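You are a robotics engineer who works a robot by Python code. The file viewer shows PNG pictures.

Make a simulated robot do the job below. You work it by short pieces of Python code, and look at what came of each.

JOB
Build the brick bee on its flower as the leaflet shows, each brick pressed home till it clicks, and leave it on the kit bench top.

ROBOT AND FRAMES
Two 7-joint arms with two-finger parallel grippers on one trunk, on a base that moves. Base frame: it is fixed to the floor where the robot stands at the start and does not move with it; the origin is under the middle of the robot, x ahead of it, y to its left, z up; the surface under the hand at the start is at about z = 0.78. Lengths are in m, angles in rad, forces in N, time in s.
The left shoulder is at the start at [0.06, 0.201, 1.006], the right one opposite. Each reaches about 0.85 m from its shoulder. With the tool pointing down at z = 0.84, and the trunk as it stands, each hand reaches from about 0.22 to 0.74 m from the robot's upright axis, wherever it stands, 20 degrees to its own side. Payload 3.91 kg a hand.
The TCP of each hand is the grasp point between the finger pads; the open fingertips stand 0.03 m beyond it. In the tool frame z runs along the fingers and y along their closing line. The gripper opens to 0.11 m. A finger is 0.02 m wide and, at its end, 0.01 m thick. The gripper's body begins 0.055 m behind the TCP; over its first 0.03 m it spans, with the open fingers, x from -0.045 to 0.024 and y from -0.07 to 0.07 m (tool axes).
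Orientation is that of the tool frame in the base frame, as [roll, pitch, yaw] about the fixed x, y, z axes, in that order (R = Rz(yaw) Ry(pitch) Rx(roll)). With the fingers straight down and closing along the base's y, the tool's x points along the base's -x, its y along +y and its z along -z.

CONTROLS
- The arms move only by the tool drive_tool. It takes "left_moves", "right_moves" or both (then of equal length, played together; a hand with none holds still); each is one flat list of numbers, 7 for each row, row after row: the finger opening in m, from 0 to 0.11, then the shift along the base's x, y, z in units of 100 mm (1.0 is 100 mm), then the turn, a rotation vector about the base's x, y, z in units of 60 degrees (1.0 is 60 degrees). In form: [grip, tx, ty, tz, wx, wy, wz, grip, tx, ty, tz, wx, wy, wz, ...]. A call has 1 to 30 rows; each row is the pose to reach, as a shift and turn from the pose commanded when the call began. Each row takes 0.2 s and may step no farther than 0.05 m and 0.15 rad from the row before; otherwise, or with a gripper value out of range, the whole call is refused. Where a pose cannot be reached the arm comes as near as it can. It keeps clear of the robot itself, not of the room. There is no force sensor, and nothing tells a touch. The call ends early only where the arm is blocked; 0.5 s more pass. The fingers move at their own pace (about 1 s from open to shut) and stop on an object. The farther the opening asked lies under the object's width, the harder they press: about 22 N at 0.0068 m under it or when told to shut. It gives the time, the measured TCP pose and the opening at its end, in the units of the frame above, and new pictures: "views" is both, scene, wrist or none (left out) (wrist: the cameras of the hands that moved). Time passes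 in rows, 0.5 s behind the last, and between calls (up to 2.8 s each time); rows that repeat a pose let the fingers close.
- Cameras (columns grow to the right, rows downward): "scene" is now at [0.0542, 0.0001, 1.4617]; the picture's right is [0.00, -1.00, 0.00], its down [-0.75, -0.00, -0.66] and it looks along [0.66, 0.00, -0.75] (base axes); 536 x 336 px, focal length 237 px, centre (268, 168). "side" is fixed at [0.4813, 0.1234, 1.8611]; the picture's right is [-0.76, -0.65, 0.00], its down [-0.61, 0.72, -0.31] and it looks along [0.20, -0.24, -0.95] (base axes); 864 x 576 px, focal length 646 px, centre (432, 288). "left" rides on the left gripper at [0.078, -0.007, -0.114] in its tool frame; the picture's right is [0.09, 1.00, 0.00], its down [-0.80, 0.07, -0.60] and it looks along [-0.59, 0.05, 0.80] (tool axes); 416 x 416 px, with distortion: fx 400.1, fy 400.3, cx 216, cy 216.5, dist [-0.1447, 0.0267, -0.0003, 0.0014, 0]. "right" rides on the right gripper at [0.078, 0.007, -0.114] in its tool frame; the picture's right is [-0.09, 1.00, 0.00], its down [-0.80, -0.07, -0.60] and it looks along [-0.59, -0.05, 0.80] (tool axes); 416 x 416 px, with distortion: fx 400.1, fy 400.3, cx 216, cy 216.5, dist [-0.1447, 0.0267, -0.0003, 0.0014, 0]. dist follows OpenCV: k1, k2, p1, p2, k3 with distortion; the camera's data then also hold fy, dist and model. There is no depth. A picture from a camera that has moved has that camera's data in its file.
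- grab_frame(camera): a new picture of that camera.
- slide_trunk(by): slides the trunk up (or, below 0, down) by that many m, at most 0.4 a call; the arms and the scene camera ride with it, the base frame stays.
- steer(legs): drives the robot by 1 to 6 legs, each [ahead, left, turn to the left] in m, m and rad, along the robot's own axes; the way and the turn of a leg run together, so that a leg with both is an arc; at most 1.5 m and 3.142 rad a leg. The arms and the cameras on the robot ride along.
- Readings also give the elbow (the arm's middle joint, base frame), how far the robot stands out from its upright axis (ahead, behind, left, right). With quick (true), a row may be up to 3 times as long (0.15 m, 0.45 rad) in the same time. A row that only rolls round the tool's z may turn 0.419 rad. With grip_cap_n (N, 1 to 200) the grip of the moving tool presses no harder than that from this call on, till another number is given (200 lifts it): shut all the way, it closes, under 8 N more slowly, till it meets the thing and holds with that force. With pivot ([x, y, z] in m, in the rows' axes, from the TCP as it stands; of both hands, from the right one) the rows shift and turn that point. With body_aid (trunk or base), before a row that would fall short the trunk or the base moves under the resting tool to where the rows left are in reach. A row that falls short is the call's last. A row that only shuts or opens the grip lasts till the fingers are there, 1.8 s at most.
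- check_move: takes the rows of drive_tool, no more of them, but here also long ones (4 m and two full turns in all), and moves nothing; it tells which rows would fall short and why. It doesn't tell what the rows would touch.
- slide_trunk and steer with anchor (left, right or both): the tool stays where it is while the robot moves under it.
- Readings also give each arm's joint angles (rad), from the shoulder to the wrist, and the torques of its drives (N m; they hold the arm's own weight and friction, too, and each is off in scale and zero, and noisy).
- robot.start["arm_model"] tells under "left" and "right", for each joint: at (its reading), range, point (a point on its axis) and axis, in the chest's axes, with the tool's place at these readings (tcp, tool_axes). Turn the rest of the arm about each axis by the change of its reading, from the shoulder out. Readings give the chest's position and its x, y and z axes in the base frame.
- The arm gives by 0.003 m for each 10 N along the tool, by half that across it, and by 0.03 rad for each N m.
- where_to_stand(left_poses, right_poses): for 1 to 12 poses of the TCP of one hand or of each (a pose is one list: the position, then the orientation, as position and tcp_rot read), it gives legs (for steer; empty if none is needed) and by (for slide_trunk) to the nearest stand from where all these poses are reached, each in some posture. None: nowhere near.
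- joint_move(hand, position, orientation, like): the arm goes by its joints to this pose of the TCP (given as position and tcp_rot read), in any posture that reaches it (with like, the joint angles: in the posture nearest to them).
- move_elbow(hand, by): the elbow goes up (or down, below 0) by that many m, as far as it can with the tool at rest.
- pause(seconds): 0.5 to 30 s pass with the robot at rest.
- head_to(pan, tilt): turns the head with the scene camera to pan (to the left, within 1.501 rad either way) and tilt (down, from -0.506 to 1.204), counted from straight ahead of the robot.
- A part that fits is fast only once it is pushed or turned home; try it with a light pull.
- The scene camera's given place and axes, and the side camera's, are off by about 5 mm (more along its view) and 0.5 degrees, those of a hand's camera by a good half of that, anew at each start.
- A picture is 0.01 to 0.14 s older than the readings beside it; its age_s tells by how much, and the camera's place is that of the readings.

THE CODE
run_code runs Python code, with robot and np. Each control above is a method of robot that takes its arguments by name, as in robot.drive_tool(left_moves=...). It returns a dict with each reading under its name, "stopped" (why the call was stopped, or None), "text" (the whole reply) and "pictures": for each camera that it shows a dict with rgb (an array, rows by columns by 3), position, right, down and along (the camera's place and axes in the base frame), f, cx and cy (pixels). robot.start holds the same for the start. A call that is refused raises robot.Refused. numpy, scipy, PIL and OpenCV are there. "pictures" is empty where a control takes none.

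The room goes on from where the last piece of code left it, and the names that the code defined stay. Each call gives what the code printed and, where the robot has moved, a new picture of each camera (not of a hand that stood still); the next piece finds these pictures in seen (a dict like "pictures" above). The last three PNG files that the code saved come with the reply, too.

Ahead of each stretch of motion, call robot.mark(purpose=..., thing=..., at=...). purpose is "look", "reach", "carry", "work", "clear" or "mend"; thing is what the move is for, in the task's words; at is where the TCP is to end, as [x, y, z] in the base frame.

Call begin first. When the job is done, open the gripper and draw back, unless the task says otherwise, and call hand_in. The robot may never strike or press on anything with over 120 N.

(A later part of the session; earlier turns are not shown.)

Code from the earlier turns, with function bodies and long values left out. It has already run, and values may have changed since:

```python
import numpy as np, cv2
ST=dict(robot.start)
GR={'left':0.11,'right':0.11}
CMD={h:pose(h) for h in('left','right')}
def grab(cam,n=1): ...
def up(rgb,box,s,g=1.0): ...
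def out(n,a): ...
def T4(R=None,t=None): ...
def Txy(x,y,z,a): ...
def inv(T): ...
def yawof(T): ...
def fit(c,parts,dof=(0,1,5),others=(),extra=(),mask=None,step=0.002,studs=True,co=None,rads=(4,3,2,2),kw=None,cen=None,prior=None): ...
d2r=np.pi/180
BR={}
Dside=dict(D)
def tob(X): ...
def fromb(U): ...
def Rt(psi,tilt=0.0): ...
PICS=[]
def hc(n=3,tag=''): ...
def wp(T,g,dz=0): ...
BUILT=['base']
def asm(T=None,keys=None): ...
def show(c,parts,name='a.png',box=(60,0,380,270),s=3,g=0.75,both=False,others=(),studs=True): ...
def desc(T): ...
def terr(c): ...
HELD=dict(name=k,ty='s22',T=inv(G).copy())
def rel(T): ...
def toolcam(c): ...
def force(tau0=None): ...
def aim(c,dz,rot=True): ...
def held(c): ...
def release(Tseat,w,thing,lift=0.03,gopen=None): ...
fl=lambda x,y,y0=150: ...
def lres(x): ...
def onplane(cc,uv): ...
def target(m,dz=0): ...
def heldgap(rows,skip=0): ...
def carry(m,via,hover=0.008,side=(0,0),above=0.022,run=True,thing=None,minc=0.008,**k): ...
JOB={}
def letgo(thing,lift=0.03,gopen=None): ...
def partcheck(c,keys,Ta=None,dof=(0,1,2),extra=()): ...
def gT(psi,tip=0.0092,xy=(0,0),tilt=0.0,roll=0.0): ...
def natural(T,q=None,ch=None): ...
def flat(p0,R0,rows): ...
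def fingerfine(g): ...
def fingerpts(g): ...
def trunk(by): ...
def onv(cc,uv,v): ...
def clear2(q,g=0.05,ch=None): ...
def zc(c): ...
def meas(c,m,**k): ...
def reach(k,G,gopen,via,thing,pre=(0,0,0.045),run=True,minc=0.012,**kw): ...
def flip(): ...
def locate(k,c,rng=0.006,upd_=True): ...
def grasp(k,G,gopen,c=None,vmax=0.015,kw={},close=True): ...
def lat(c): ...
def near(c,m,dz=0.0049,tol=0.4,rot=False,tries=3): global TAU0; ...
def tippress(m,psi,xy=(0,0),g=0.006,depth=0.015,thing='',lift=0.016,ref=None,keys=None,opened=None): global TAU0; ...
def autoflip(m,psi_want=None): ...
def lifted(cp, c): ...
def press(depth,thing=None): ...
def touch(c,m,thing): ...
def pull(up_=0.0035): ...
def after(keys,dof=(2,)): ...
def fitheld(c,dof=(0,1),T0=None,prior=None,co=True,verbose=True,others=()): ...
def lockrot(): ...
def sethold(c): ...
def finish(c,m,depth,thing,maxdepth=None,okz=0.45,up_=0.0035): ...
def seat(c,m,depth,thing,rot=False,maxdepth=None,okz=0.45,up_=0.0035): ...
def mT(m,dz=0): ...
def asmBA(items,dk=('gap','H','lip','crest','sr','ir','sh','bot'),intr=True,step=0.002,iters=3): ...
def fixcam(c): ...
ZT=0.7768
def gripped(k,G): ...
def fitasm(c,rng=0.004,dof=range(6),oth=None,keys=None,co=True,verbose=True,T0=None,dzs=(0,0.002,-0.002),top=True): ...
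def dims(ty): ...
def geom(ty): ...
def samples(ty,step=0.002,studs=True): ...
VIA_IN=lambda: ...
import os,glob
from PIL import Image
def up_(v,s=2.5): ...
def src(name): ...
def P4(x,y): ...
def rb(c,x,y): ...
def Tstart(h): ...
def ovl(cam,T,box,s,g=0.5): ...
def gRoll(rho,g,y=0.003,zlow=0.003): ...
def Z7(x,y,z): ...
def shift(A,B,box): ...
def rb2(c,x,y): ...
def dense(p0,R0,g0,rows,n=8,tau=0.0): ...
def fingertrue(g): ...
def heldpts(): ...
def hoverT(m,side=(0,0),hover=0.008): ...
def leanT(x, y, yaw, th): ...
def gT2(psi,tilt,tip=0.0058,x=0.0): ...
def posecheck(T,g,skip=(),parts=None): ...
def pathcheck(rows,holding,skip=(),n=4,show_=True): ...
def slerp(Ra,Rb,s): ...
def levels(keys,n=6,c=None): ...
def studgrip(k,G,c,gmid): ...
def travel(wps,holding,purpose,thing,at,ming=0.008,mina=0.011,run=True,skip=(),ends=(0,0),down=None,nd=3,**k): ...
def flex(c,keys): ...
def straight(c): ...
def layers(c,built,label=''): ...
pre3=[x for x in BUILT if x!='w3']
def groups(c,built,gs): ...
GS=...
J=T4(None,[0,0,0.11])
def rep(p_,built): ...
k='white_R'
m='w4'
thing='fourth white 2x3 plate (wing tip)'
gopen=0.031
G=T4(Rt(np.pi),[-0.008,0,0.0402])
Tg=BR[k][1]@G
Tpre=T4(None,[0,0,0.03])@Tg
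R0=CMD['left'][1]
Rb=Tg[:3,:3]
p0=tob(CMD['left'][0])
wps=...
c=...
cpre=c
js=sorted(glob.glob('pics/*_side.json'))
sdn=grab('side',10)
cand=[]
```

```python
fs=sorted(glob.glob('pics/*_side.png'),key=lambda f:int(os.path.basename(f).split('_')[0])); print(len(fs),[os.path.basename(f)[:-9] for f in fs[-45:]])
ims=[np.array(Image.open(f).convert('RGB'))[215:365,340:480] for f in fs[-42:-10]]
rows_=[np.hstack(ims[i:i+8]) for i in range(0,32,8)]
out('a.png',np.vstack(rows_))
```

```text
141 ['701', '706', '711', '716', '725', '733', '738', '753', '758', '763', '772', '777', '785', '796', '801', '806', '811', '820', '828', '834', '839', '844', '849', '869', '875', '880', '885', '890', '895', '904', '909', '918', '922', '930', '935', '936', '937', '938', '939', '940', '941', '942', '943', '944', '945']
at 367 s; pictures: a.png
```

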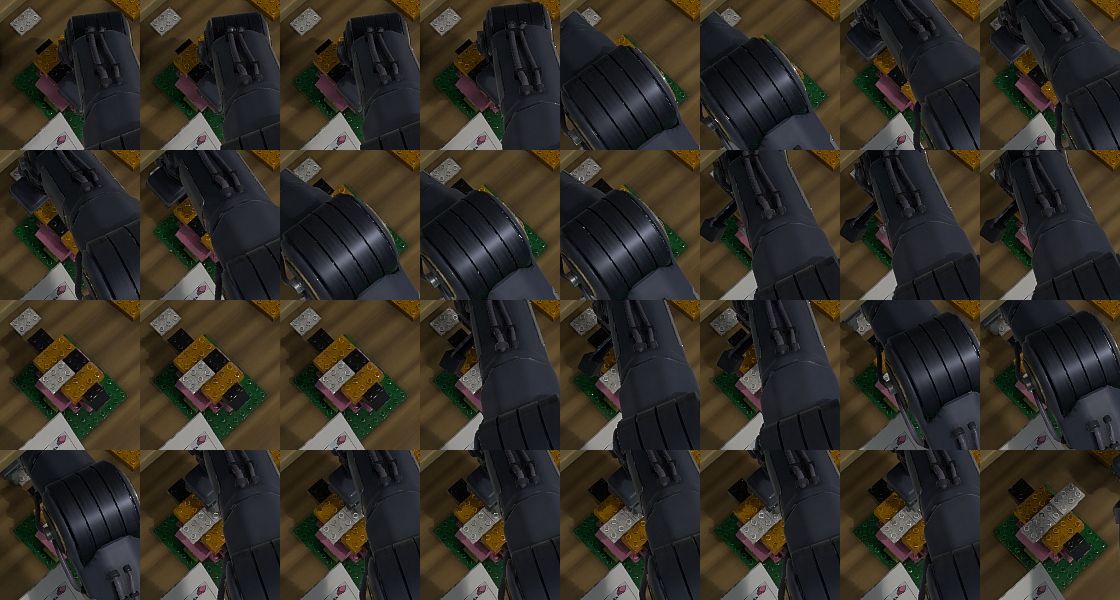

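```python
sdb={kk:v for kk,v in sdn.items() if isinstance(kk,str)}; sdb['rgb']=np.mean([np.array(Image.open(f).convert('RGB')).astype(float) for f in fs[-26:-23]],0)
def sidelayers(cam,built):
    T0=Txy(0.7227,-0.1032,ZT,-5.7*d2r)
    Dm,s_=fit(cam,asm(T0,built),co=dict(rng=0.004,st=0.001,arng=0.02,ast=0.01),step=0.002,rads=(3,2,1.5)); T0=Dm@T0; o={}
    for nm_,keys in (('base',['base']),('leaf',['leafB']),('petal',['pplate','petalB','petalC','petalA','petalD']),('body',['y1','y2','tail','chin']),('w2',['w2'])):
        Dm,s_=fit(cam,asm(T0,keys),dof=(0,1),others=asm(T0,[x for x in built if x not in keys]),step=0.001,rads=(2,1.5,1.2),kw=[1,0.5,0,0.0])
        o[nm_]=T0[:3,:3].T@s_['v'][:3]*1e3
    print(desc(T0),{a:(b-o['base'])[:2].round(2).tolist() for a,b in o.items()})
sidelayers(sdb,[x for x in BUILT if x not in('w1','w3')]); sidelayers(sdn,BUILT)
out('a.png',np.hstack([up(sdb['rgb'],(345,230,475,360),7,0.7),up(sdn['rgb'],(345,230,475,360),7,0.7)]))
```

```text
(0.7229 -0.1028 0.7768 | -5.84) {'base': [0.0, 0.0], 'leaf': [-0.68, 0.91], 'petal': [-0.29, -0.19], 'body': [-0.41, -0.8], 'w2': [-0.32, -1.29]}
(0.7220 -0.1031 0.7768 | -5.73) {'base': [0.0, 0.0], 'leaf': [-0.11, 1.06], 'petal': [0.38, -0.11], 'body': [0.39, -1.36], 'w2': [0.54, -1.15]}
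at 367 s; pictures: a.png
```

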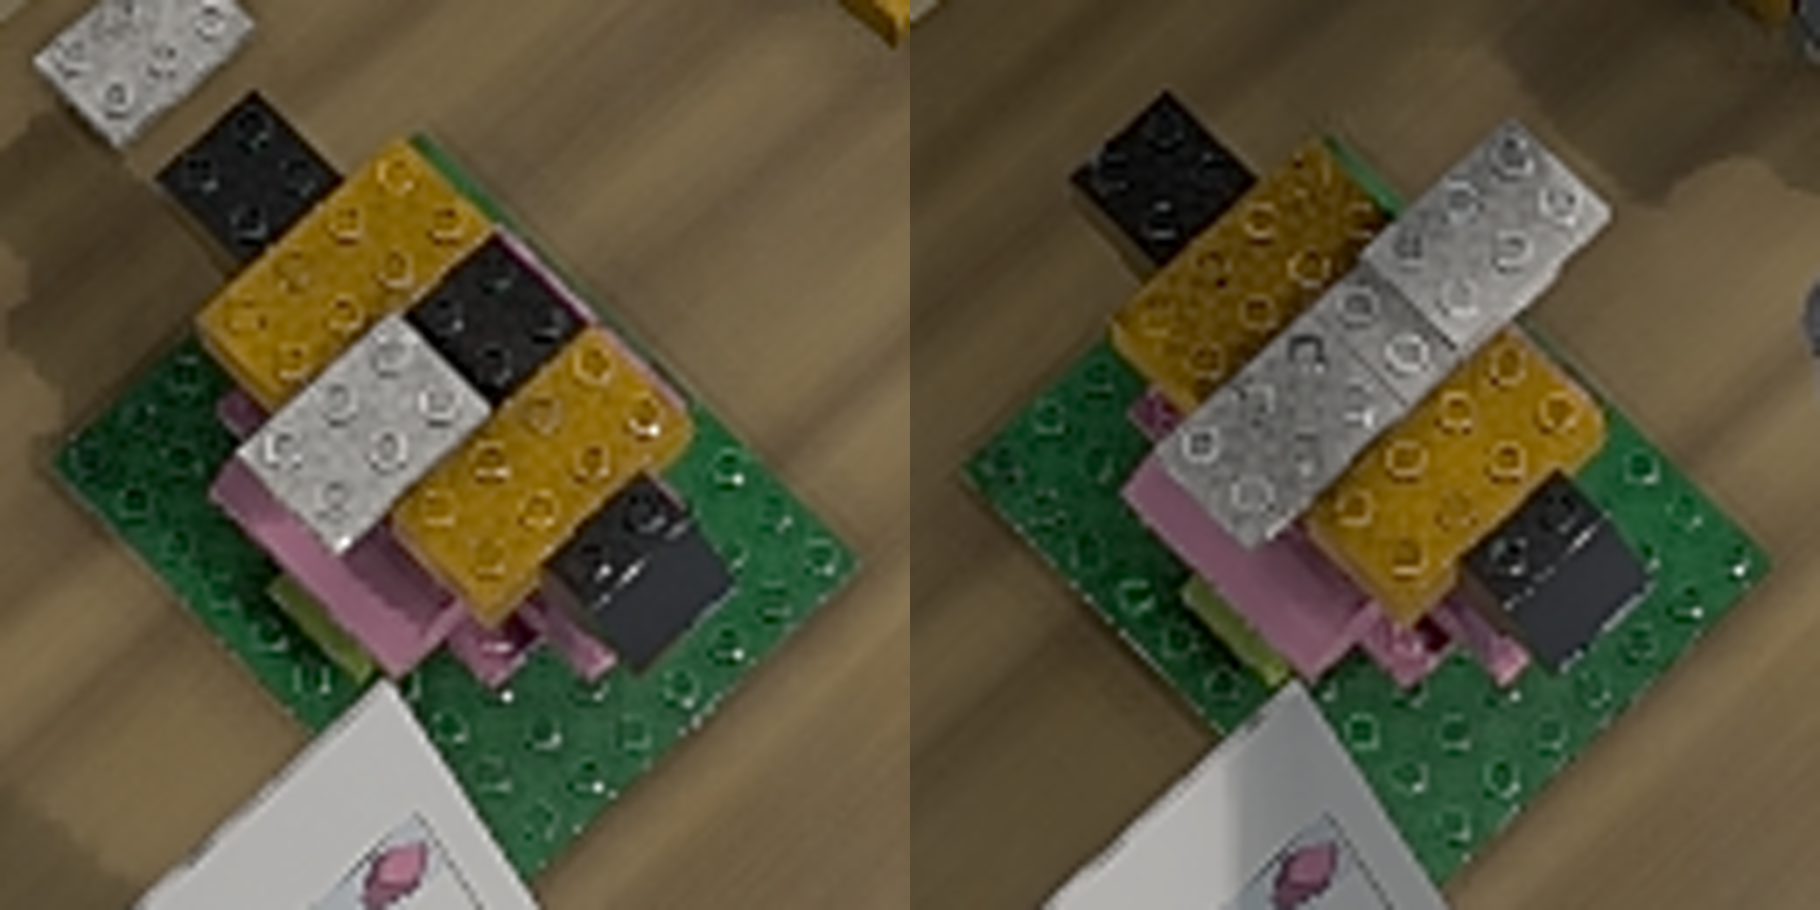

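```python
TAU0=np.array(ST['left_joint torques'])
c=grasp(k,G@T4(None,[0,0,0.0006]),gopen,c=cpre,vmax=0.012,close=False)
print('F',force().round(1),'width',ST['left_gripper_width'],terr(c))
T1,T2,s2=c['loc_'+k]; print('z fixed',rel(inv(c['tool'])@T1@G),' z free',rel(inv(c['tool'])@T2@G))
```

```text
white_R moved [ 1.2 -0.3] 0.0 (0.6520 -0.2752 0.7768 | 163.14) n 279 rms 0.19 inl 0.93 | z free (0.6519 -0.2752 0.7770 | 163.14) 0.17 0.93 sdz 0.10
in tool [ 7.6063  0.0826 39.3985] planned [ 8.  -0.  39.6]
F [ 0.8 -0.9 -2. ] width 0.0309 (array([-0.8,  0.1,  0.4]), array([ 0.26,  0.18, -0.08]))
z fixed [-0.31  0.24 -0.61  0.2  -0.25 -0.11]  z free [-0.22  0.24 -0.84  0.2  -0.25 -0.11]
at 368 s; pictures: scene, left, side
```

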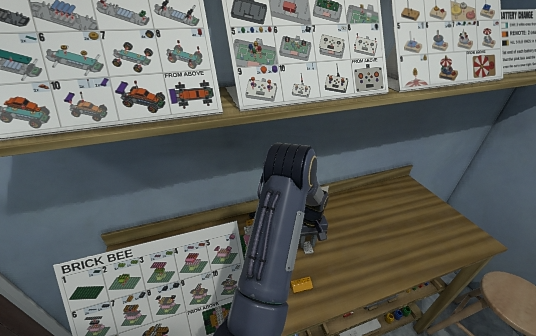

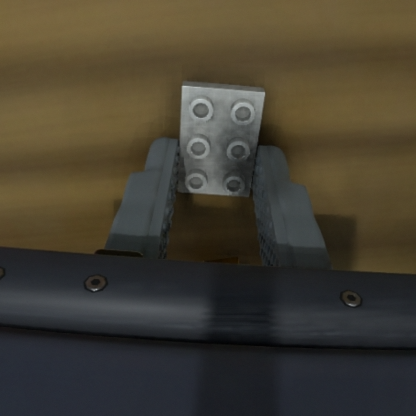

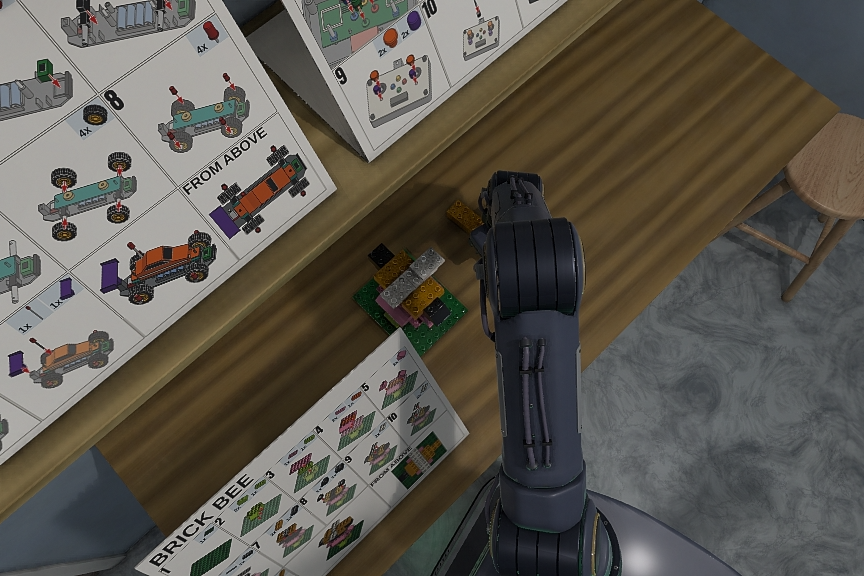

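```python
c=studgrip(k,G,c,0.031); cgr=PICS[-1]
Tt=hoverT(m,(0,0),0.0095); print(tob(Tt[:3,3]),posecheck(Tt,0.025))
p0=tob(CMD['left'][0]); R0=CMD['left'][1]; Rb=Tt[:3,:3]
wps=[(fromb(p0+[0.004,0.004,0.045]),slerp(R0,Rb,0.1),0),(fromb([0.262,-0.222,0.935]),slerp(R0,Rb,0.5),0),(fromb([0.28,-0.16,0.966]),slerp(R0,Rb,0.8),0),wp(Tt,0,0.016)]
travel(wps,True,'carry',thing,target(m)[:3,3],ming=0.008,ends=(1,1),down=Tt,nd=2,run=False)
```

```text
correction [-0.27  0.24 -0.73]
width 0.025 terr (array([ 0.2,  0.3, -0.5]), array([ 0.26,  0.28, -0.09]))
planned [ 8.  -0.  40.2] seen [ 7.66  0.06 39.66] rms 0.19 inl 0.90 [0.06 0.03 0.13 0.16] table z 0.7765
held [ 7.46  0.15 39.95] rot [-0.47 -0.49 -0.11] n 395 rms 0.18 inl 0.91 sd [0.08 0.06 0.15 0.61 0.27 0.21]
[ 0.2847 -0.0437  0.9476] ('W -96 e0.000 q7 -1.12', {'leaflet': (24, 'hand')}, 'hand 93 finger 11.5 tipz 137.4')
rows 15 ikerr 0.0000 lim 0.87 q [ 0.9   0.16 -0.12  1.78 -0.21  0.91 -1.14]
 gaps [33, 31, 29, 32, 46, 42, 21, 9, 7, 9, 13, 15, 15, 15, 6, 6, 6, 6]
 arm {'leaflet': (0.0239, 'hand', 12), 'shelf': (0.0286, 'fore2', 9)}
NOT RUN
at 369 s; pictures: scene, left, side
```

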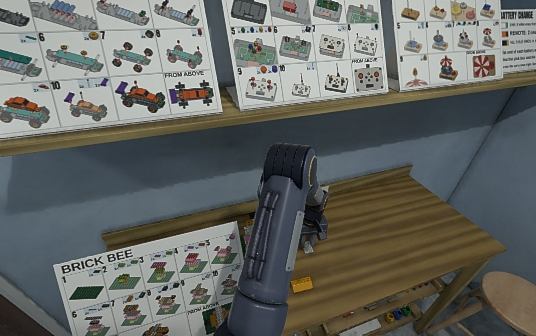

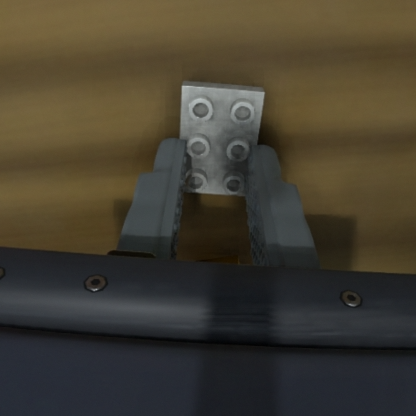

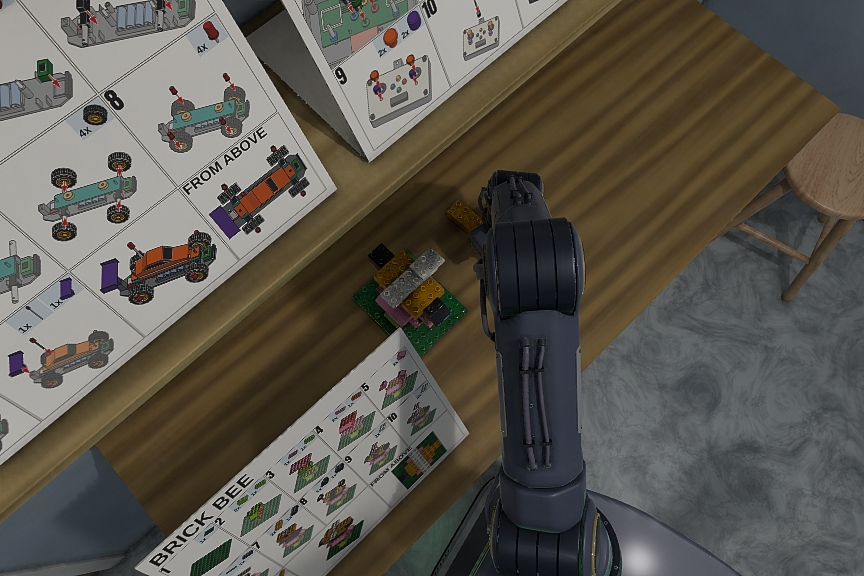

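```python
wps=[(fromb(p0+[0.003,0.002,0.045]),slerp(R0,Rb,0.1),0),(fromb([0.258,-0.232,0.945]),slerp(R0,Rb,0.5),0),(fromb([0.278,-0.175,0.969]),slerp(R0,Rb,0.78),0),wp(Tt,0,0.016)]
if travel(wps,True,'carry',thing,target(m)[:3,3],ming=0.009,ends=(1,1),down=Tt,nd=2):
    c=hc(3,'hover '+m); c=meas(c,m,hdof=(0,1,2,5),verbose=True); fitheld(c,dof=range(6))
    layers(c,BUILT)
    show(c,asm(c['Ta'])+[('p23',c['Tb'])],'a.png',box=(60,0,380,270),s=2.8,g=0.75,both=True)
```

```text
rows 16 ikerr 0.0000 lim 0.87 q [ 0.89  0.16 -0.13  1.78 -0.21  0.91 -1.14]
 gaps [34, 31, 31, 31, 47, 57, 40, 20, 16, 14, 16, 17, 16, 16, 15, 6, 6, 6, 6]
 arm {'leaflet': (0.0239, 'hand', 13), 'shelf': (0.0281, 'fore2', 9)}
asm (0.7214 -0.1078 0.7767 | -5.18) tilt [-0.08 -0.99] n 2371 rms 0.25 inl 0.80 sd [0.02 0.03 0.07 0.05 0.04 0.05]
  top refit ([-0.05, -0.26, -0.02], 1231, 0.79)
held [ 7.57  0.01 39.81] rot [0.   0.   0.01] n 396 rms 0.21 inl 0.85 sd [0.07 0.03 0.16 0.18]
hover w4 off [ 3.69  0.61  8.73  0.06  0.88 -0.43] inhand [ 7.6  0.  39.8] asm (0.7213 -0.1081 0.7767 | -5.20) (2371, np.float64(0.25), 0.8) g 0.025
held [ 7.54  0.07 39.85] rot [-0.38 -0.06 -0.08] n 396 rms 0.21 inl 0.85 sd [0.1  0.08 0.19 0.73 0.35 0.25]
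hover w4     rigid tilt [-0.08 -0.99] top [-0.2  -1.16] low [-0.   -0.76] | top vs low at joint [-0.08 -0.62 -0.7   0.41 -0.16 -0.15] n 1229 2429 inl 0.80 0.84 sd [0.07 0.06]
at 373 s; pictures: scene, left, side, a.png
```

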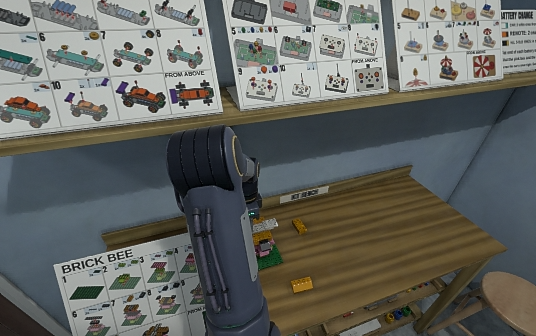

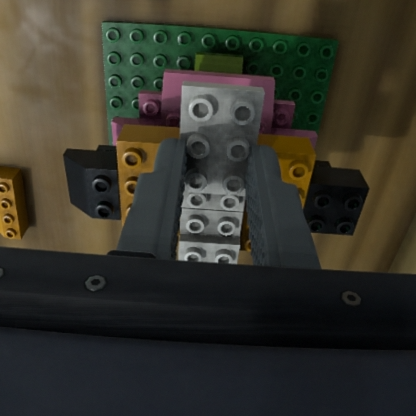

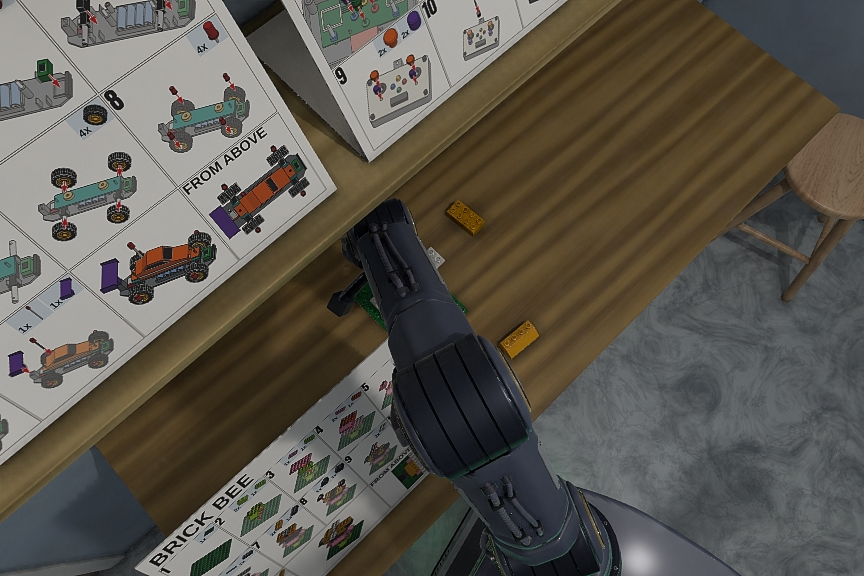

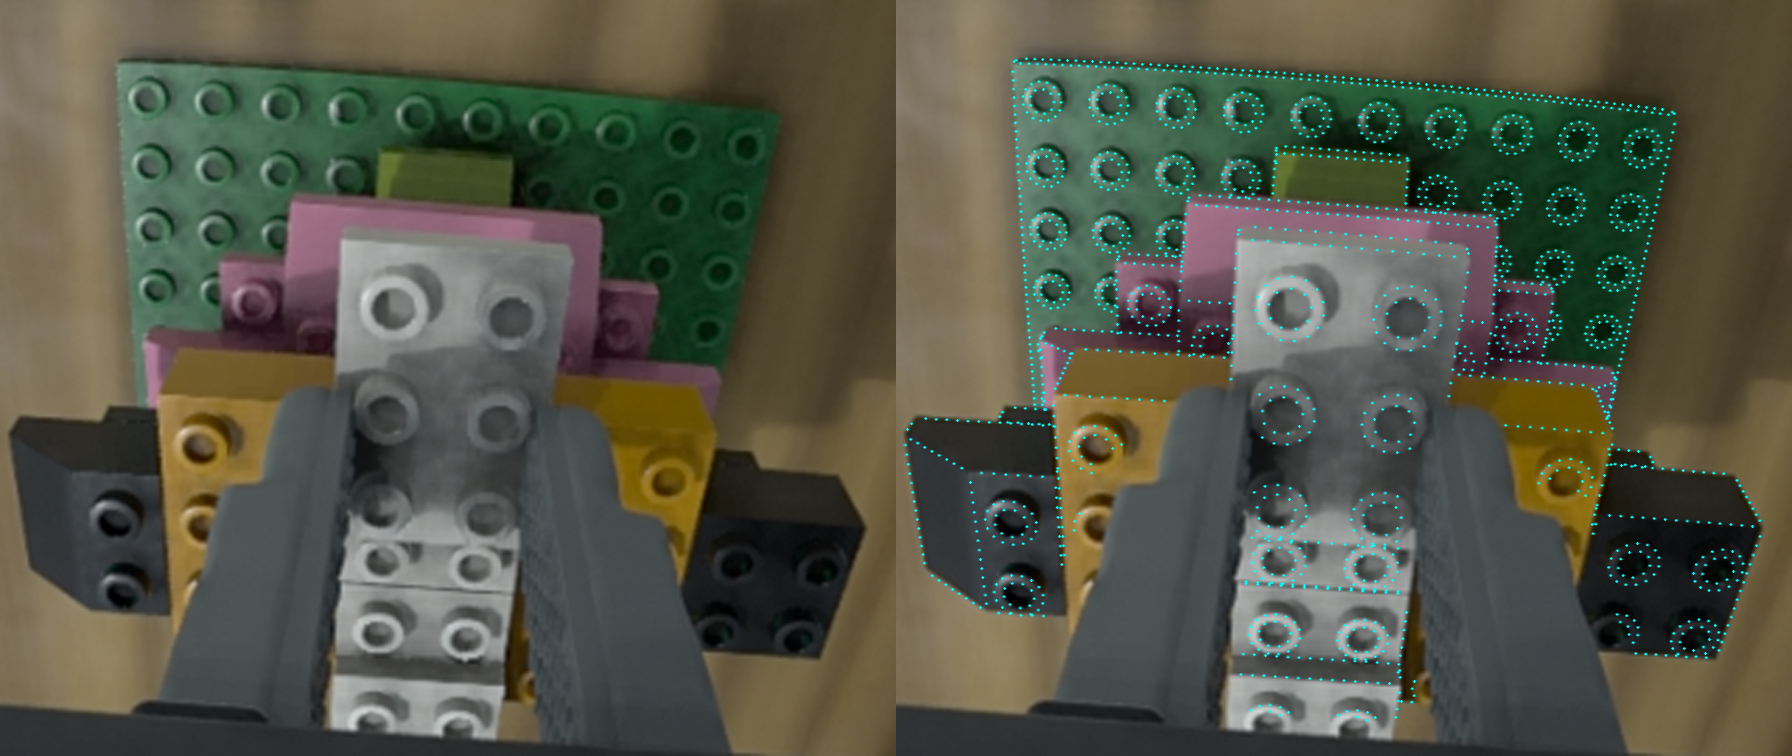

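```python
Th=HELD['T'].copy(); Th[2,3]=0.0398; Th[0,3]=0.00758; HELD['T']=Th; HELD['zs']=[0.0398]*2; HELD['lock']=False
c=near(c,m); layers(c,BUILT)
c,ok=touch(c,m,thing); layers(c,BUILT)
```

```text
near w4 off [-0.4   0.27  5.33  0.08  0.89  0.15] inhand [ 7.6  0.  39.8] asm (0.7229 -0.1074 0.7777 | -5.22) (2384, np.float64(0.26), 0.8) g 0.025
near w4      rigid tilt [-0.04 -1.01] top [-0.15 -1.16] low [ 0.03 -0.75] | top vs low at joint [-0.07 -0.58 -0.63  0.43 -0.14 -0.15] n 1279 2394 inl 0.78 0.86 sd [0.07 0.06]
touch w4 off [-0.23 -0.03  3.01  0.11  0.76 -0.03] inhand [ 7.6  0.  39.8] asm (0.7217 -0.1079 0.7767 | -5.08) (2371, np.float64(0.25), 0.81) g 0.025
  F [-2.2  1.   5.4] zc 3.47
touch w4     rigid tilt [-0.07 -0.91] top [-0.16 -1.03] low [ 0.03 -0.64] | top vs low at joint [-0.11 -0.51 -0.64  0.4  -0.15 -0.16] n 1250 2397 inl 0.78 0.84 sd [0.07 0.06]
at 375 s; pictures: scene, left, side
```

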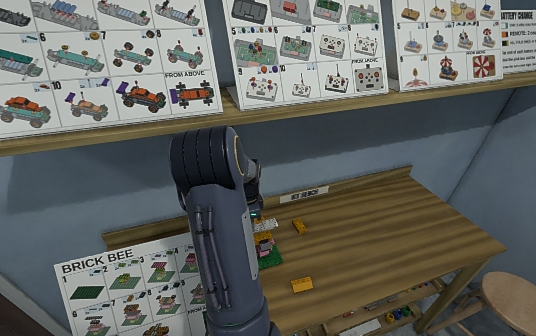

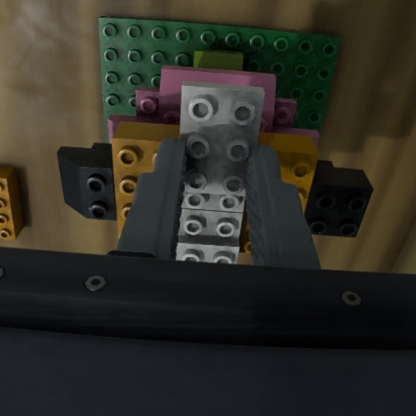

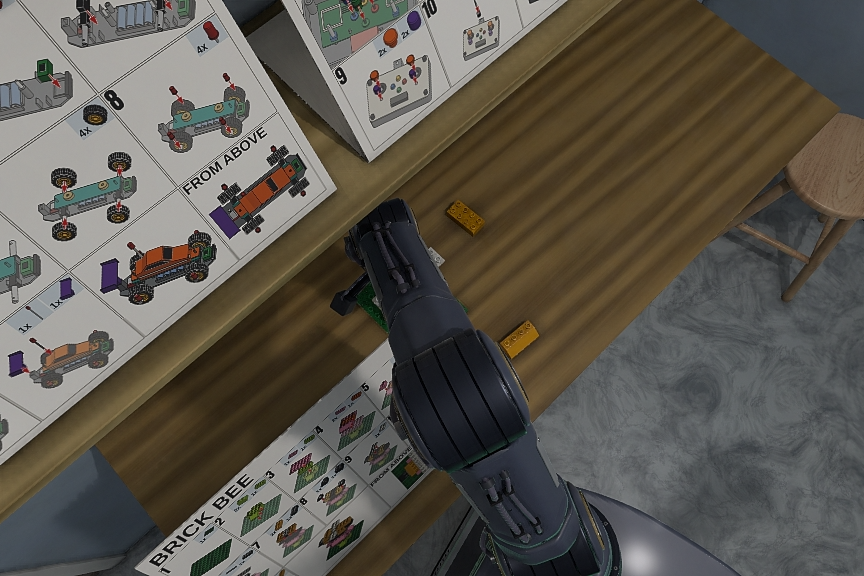

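```python
c=press(0.0058,thing); layers(c,BUILT); flex(c,['w3','w1','y1','y2'])
```

```text
press w4 off [-0.03 -0.03 -0.5   0.08  0.27  0.02] inhand [ 7.6  0.  39.8] asm (0.7209 -0.1077 0.7763 | -5.13) (2352, np.float64(0.25), 0.81) g 0.025
  zc -0.43  tool over seat 39.34
  depth 0.0058 F [-2.3  3.8 13.7] travel since touch 3.51
press w4     rigid tilt [-0.05 -0.57] top [-0.09 -0.37] low [-0.01 -0.48] | top vs low at joint [-0.06 -0.41 -0.64 -0.11 -0.1  -0.15] n 1224 2394 inl 0.78 0.84 sd [0.07 0.06]
  stud levels ['w3 0.00 (0)', 'w1 -0.26 (96)', 'y1 -0.45 (59)', 'y2 -0.49 (36)']
at 376 s; pictures: scene, left, side
```

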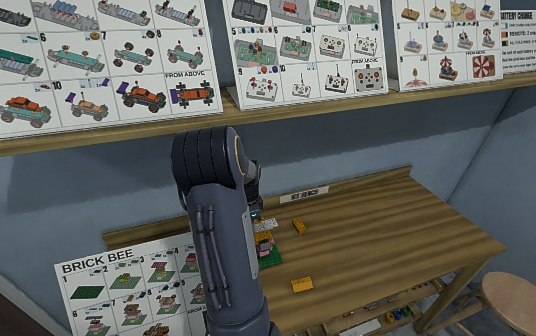

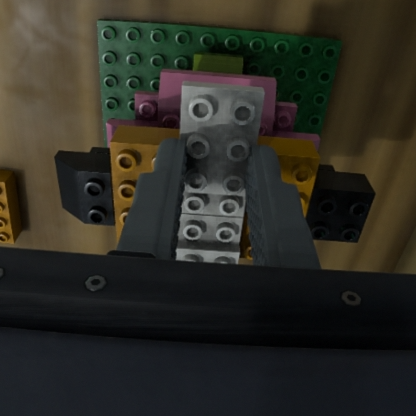

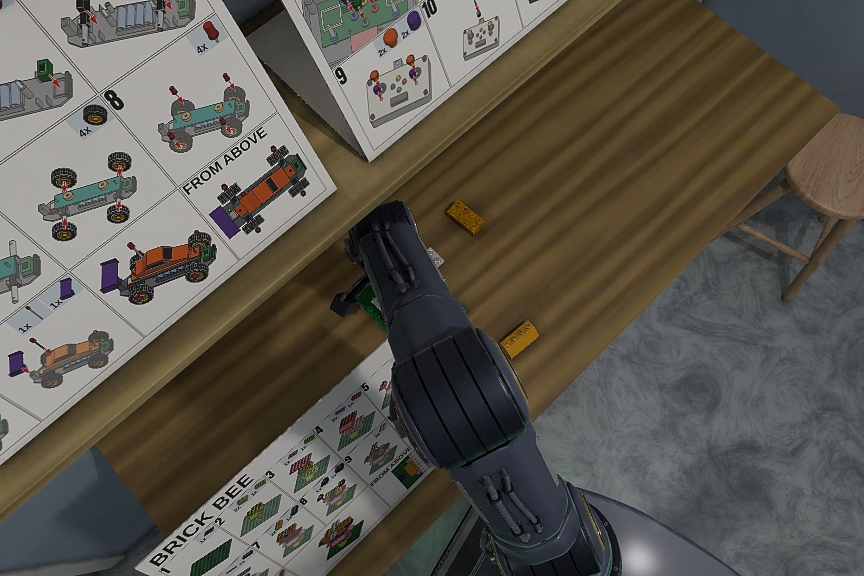

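```python
c=pull(0.0028); layers(c,BUILT)
if JOB['held']:
    letgo(thing,lift=0.018,gopen=0.034)
    c=levels(['w4','w3','w2','w1','y1','y2','chin','tail'],n=6); layers(c,BUILT)
```

```text
pull w4 off [-0.04 -0.   -0.46  0.08  0.39 -0.06] inhand [ 7.5  0.  39.8] asm (0.7232 -0.1099 0.7789 | -5.00) (2353, np.float64(0.25), 0.8) g 0.025
  zc -0.38  tool over seat 39.39
  hand rose over the bench [-0.5 -1.   2.8] 0.98 holds
pull w4      rigid tilt [ 0.05 -0.48] top [-0.02 -0.3 ] low [ 0.1  -0.39] | top vs low at joint [-0.06 -0.42 -0.68 -0.08 -0.12 -0.13] n 1223 2399 inl 0.77 0.82 sd [0.07 0.05]
asm (0.7233 -0.1086 0.7768 | -4.93) tilt [-0.04 -0.44] n 2805 rms 0.25 inl 0.82 sd [0.02 0.03 0.07 0.04 0.03 0.04]
  top refit ([-0.01, -0.02, -0.02], 1951, 0.82)
edges ['w4 0.04 (254)', 'w3 0.40 (143)', 'w2 -0.75 (77)', 'w1 0.79 (99)', 'y1 0.06 (175)', 'y2 0.19 (125)', 'chin -0.11 (144)', 'tail -0.39 (196)']
studs ['w4 -0.47 (354)', 'w3 0.27 (118)', 'w2 -0.24 (118)', 'w1 -0.22 (118)', 'y1 -0.29 (69)', 'y2 -0.10 (133)', 'chin 0.07 (149)', 'tail 0.11 (93)']
levels       rigid tilt [-0.04 -0.44] top [-0.1  -0.22] low [ 0.02 -0.39] | top vs low at joint [-0.1  -0.45 -0.6  -0.16 -0.13 -0.18] n 1948 2390 inl 0.84 0.83 sd [0.07 0.06]
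at 379 s; pictures: scene, left, side
```

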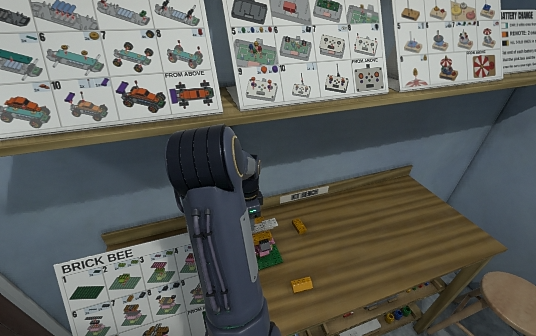

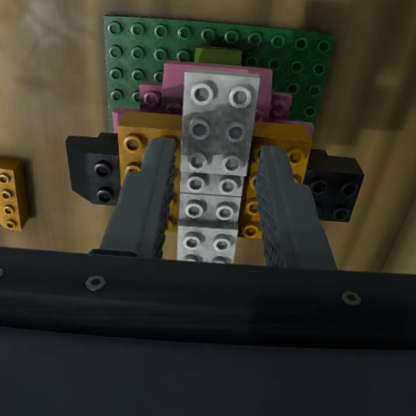

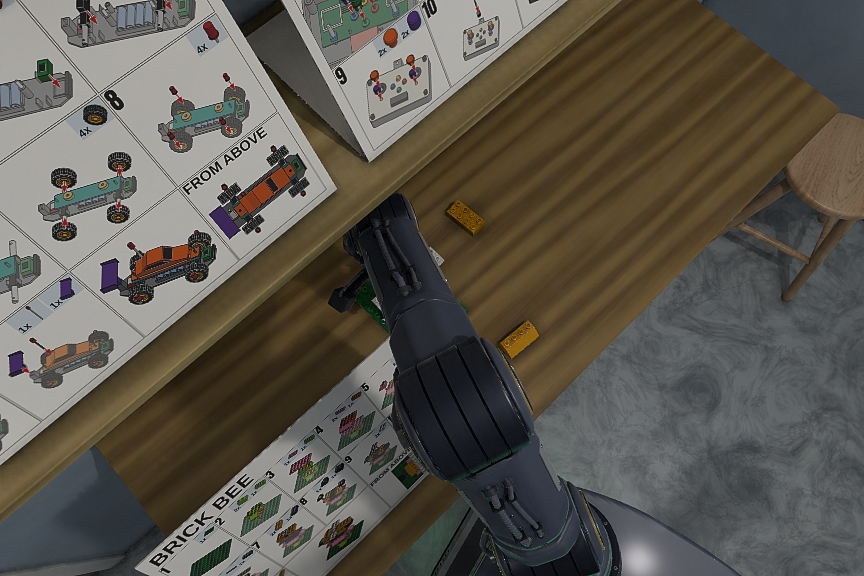

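```python
BR['green'][1]=Txy(c['Ta'][0,3],c['Ta'][1,3],ZT,yawof(c['Ta']))
k='yellow24_R'; m='head'; thing='yellow 2x4 brick (head)'; gopen=0.048
BR[k][1]=Txy(0.7495,-0.2915,ZT,178.8*d2r)
G=gT(180*d2r,tip=0.0097)@T4(None,[0.003,0,0]); Tg=BR[k][1]@G; print(tob(Tg[:3,3]),posecheck(Tg,gopen,[k]))
Tpre=T4(None,[0,0,0.042])@Tg; R0=CMD['left'][1]; Rb=Tg[:3,:3]; p0=tob(CMD['left'][0]); print(p0, GR['left'])
wps=[(fromb([0.293,-0.125,0.961]),slerp(R0,Rb,0.3),0.04),(fromb([0.308,-0.205,0.948]),slerp(R0,Rb,0.62),gopen),(fromb([0.325,-0.248,0.895]),slerp(R0,Rb,0.92),gopen),wp(Tpre,gopen)]
if travel(wps,False,'reach',thing,Tg[:3,3],ming=0.009):
    c=hc(3,'pre '+k); print(terr(c)); locate(k,c)
    show(c,[tuple(BR[k])],'a.png',box=(130,20,310,220),s=4.2,g=0.8,both=True)
```

```text
[ 0.3316 -0.2555  0.8165] ('W -1 e0.000 q7 0.72', {}, 'hand 56 finger 73.6 tipz 6.3')
[ 0.2857 -0.0468  0.9563] 0.034
rows 14 ikerr 0.0000 lim 0.89 q [ 0.5   0.74 -0.29  1.24 -0.09  0.96  0.76]
 gaps [14, 14, 15, 16, 16, 13, 12, 12, 13, 24, 30, 42, 36, 25, 25, 25, 25]
 arm {'leaflet': (0.027, 'hand', 3), 'shelf': (0.0262, 'fore2', 4)}
(array([-0.6,  0.3, -0.3]), array([ 0.13,  0.26, -0.03]))
yellow24_R moved [-1.6 -3.6] 0.0 (0.7479 -0.2951 0.7768 | 178.84) n 416 rms 0.26 inl 0.88 | z free (0.7482 -0.2951 0.7762 | 178.84) 0.21 0.93 sdz 0.15
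at 383 s; pictures: scene, left, side, a.png
```

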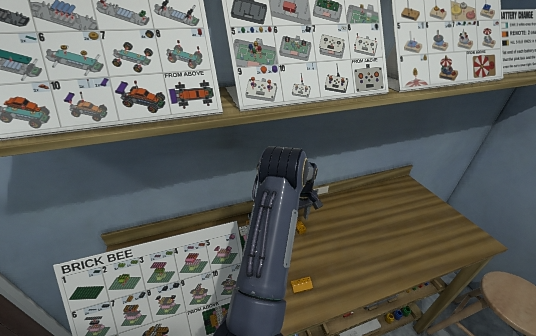

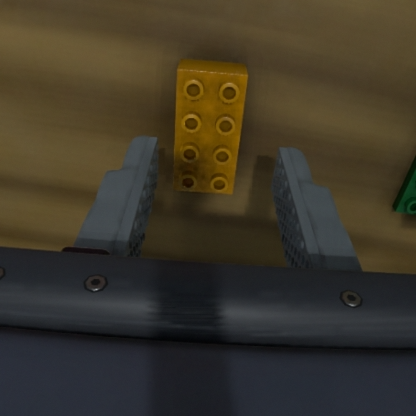

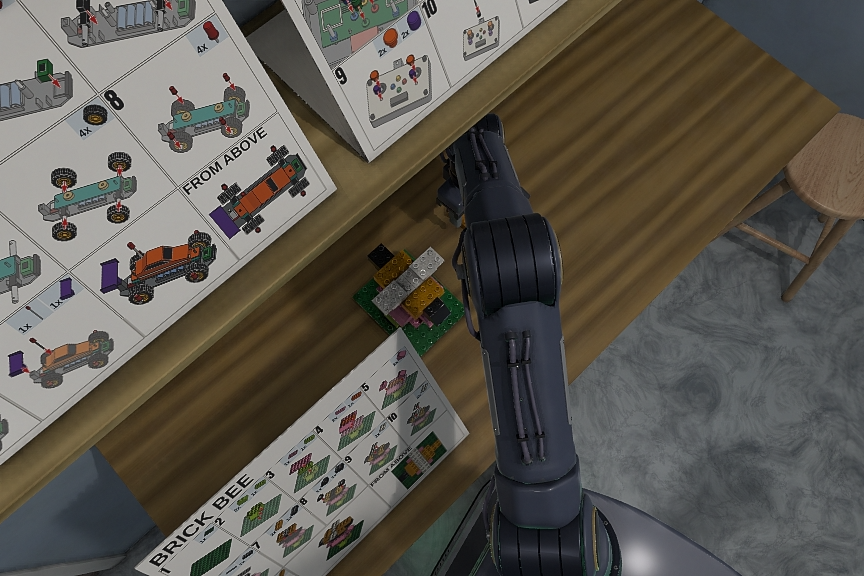

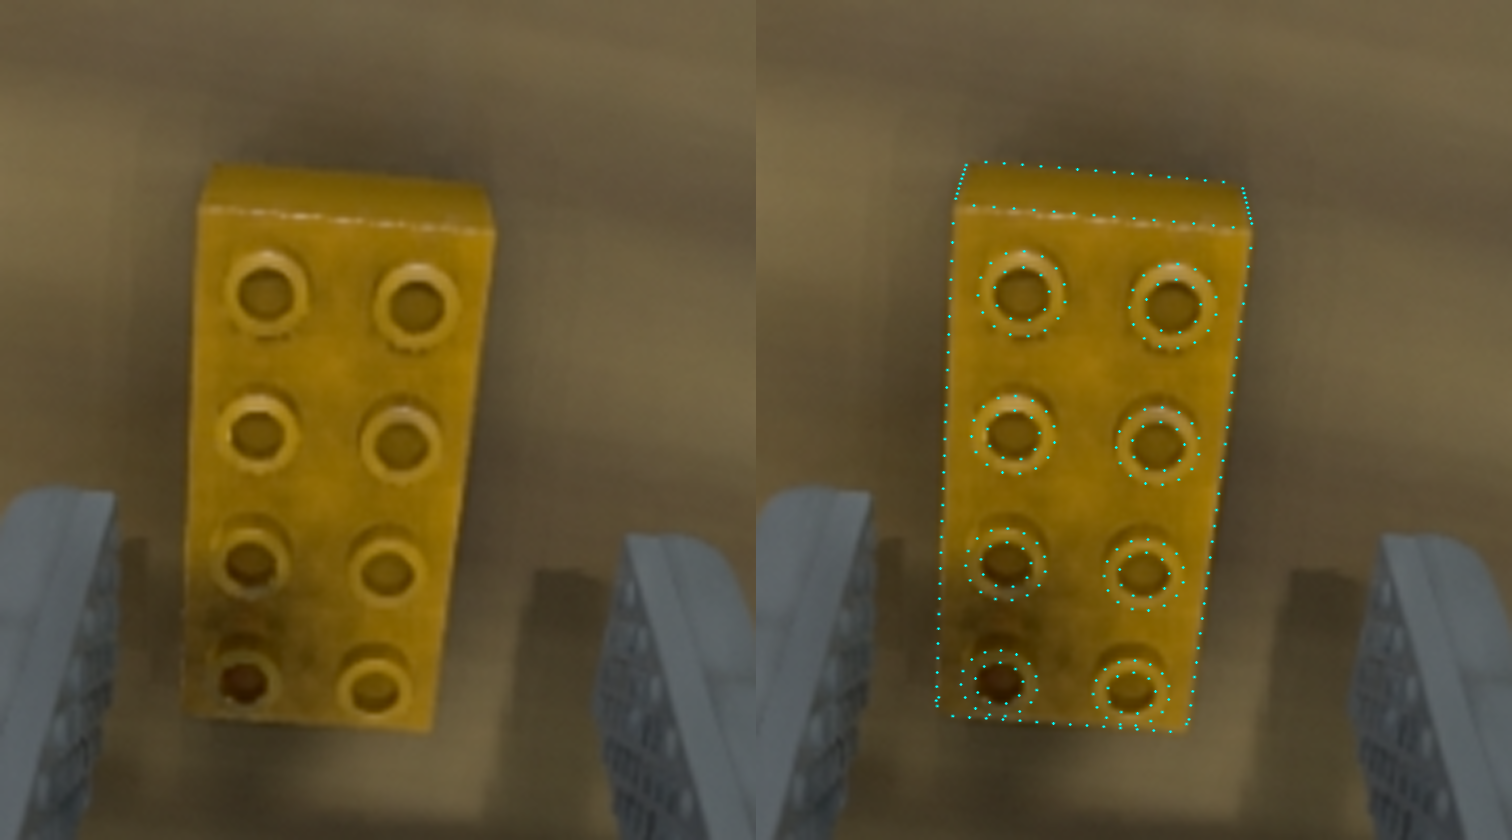

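```python
c=grasp(k,G,gopen,c=c); cgr=PICS[-1]
autoflip(m,-5*d2r)
Tt=hoverT(m,(0.005,0),0.0095); print(tob(Tt[:3,3]),posecheck(Tt,0.031))
p0=tob(CMD['left'][0]); R0=CMD['left'][1]; Rb=Tt[:3,:3]
wps=[(fromb(p0+[0.002,0.003,0.05]),R0,0),(fromb([0.345,-0.215,0.93]),Rb,0),(fromb([0.347,-0.155,0.949]),Rb,0),wp(T4(None,[0.003,0,0])@Tt,0,0.006)]
travel(wps,True,'carry',thing,target(m)[:3,3],ming=0.008,ends=(1,1),down=Tt,nd=2,run=False)
```

```text
width 0.0305 terr (array([-1.2, -0.2, -1.1]), array([ 0.19,  0.15, -0.04]))
planned [-3.   0.  39.7] seen [-3.89  0.13 39.34] rms 0.25 inl 0.84 [0.08 0.03 0.14 0.12] table z 0.7759
held [-4.64  0.29 40.09] rot [-0.3  -0.82 -0.05] n 553 rms 0.24 inl 0.92 sd [0.1  0.08 0.14 0.4  0.22 0.12]
place at psi -5
[ 0.3369 -0.0753  0.9408] ('W -5 e0.000 q7 0.39', {'shelf': (20, 'fore2')}, 'hand 87 finger 11.1 tipz 130.6')
rows 12 ikerr 0.0000 lim 0.94 q [ 0.73  0.33 -0.31  1.55 -0.1   0.98  0.38]
 gaps [85, 83, 68, 52, 29, 17, 12, 11, 9, 8, 7, 5, 5, 5, 5]
 arm {'shelf': (0.0171, 'fore2', 9)}
NOT RUN
at 386 s; pictures: scene, left, side
```

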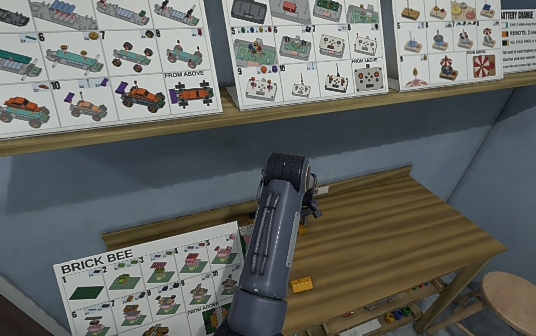

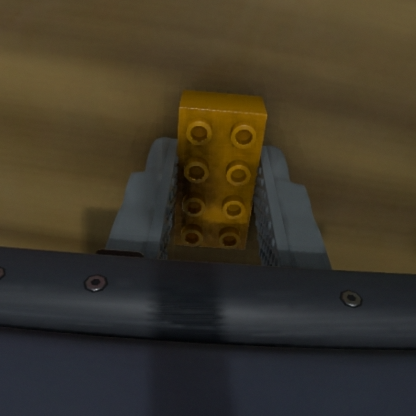

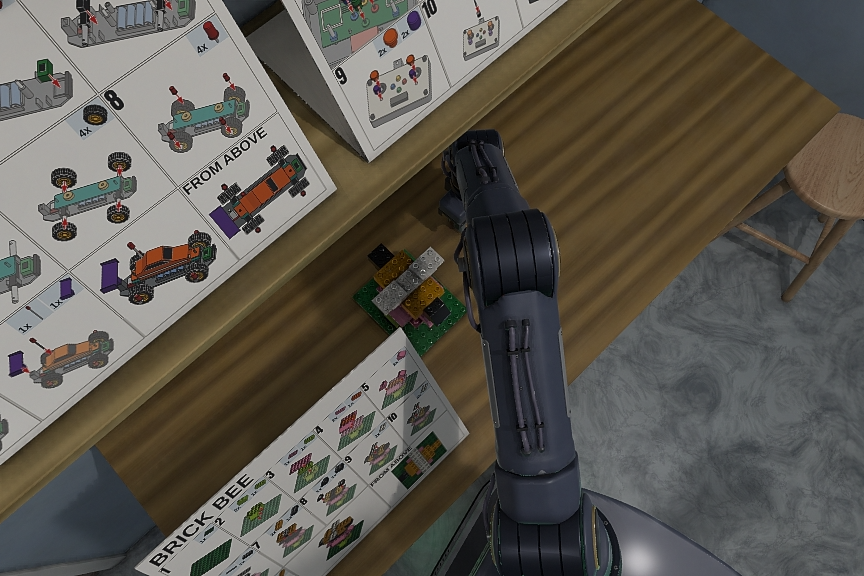

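```python
Tt=hoverT(m,(0.006,0),0.0095)
wps=[(fromb(p0+[0.002,0.003,0.05]),R0,0),(fromb([0.346,-0.215,0.93]),Rb,0),(fromb([0.349,-0.155,0.949]),Rb,0),wp(T4(None,[0.003,0,0])@Tt,0,0.006)]
if travel(wps,True,'carry',thing,target(m)[:3,3],ming=0.008,ends=(1,2),down=Tt,nd=2):
    c=hc(3,'hover '+m); c=meas(c,m,hdof=(0,1,2,5),verbose=True); fitheld(c,dof=range(6))
    show(c,asm(c['Ta'])+[('b24',c['Tb'])],'a.png',box=(60,0,380,270),s=2.8,g=0.75,both=True)
```

```text
rows 12 ikerr 0.0000 lim 0.94 q [ 0.73  0.33 -0.31  1.55 -0.1   0.98  0.38]
 gaps [85, 83, 68, 52, 29, 17, 14, 12, 10, 9, 8, 6, 6, 6, 6]
 arm {'shelf': (0.0168, 'fore2', 8)}
asm (0.7213 -0.1089 0.7765 | -4.92) tilt [ 0.25 -0.33] n 1080 rms 0.26 inl 0.86 sd [0.05 0.03 0.07 0.06 0.08 0.04]
  top refit ([-0.0, -0.01, -0.0], 1423, 0.89)
held [-4.09  0.12 39.66] rot [0. 0. 0.] n 552 rms 0.21 inl 0.88 sd [0.06 0.02 0.1  0.09]
hover head off [ 7.53  1.79  9.66 -0.34 -0.31  0.13] inhand [-4.1  0.1 39.7] asm (0.7213 -0.1089 0.7765 | -4.92) (1080, np.float64(0.26), 0.86) g 0.0305
held [-4.15  0.08 39.71] rot [ 0.13 -0.12  0.04] n 551 rms 0.21 inl 0.88 sd [0.08 0.06 0.11 0.3  0.18 0.1 ]
at 388 s; pictures: scene, left, side, a.png
```

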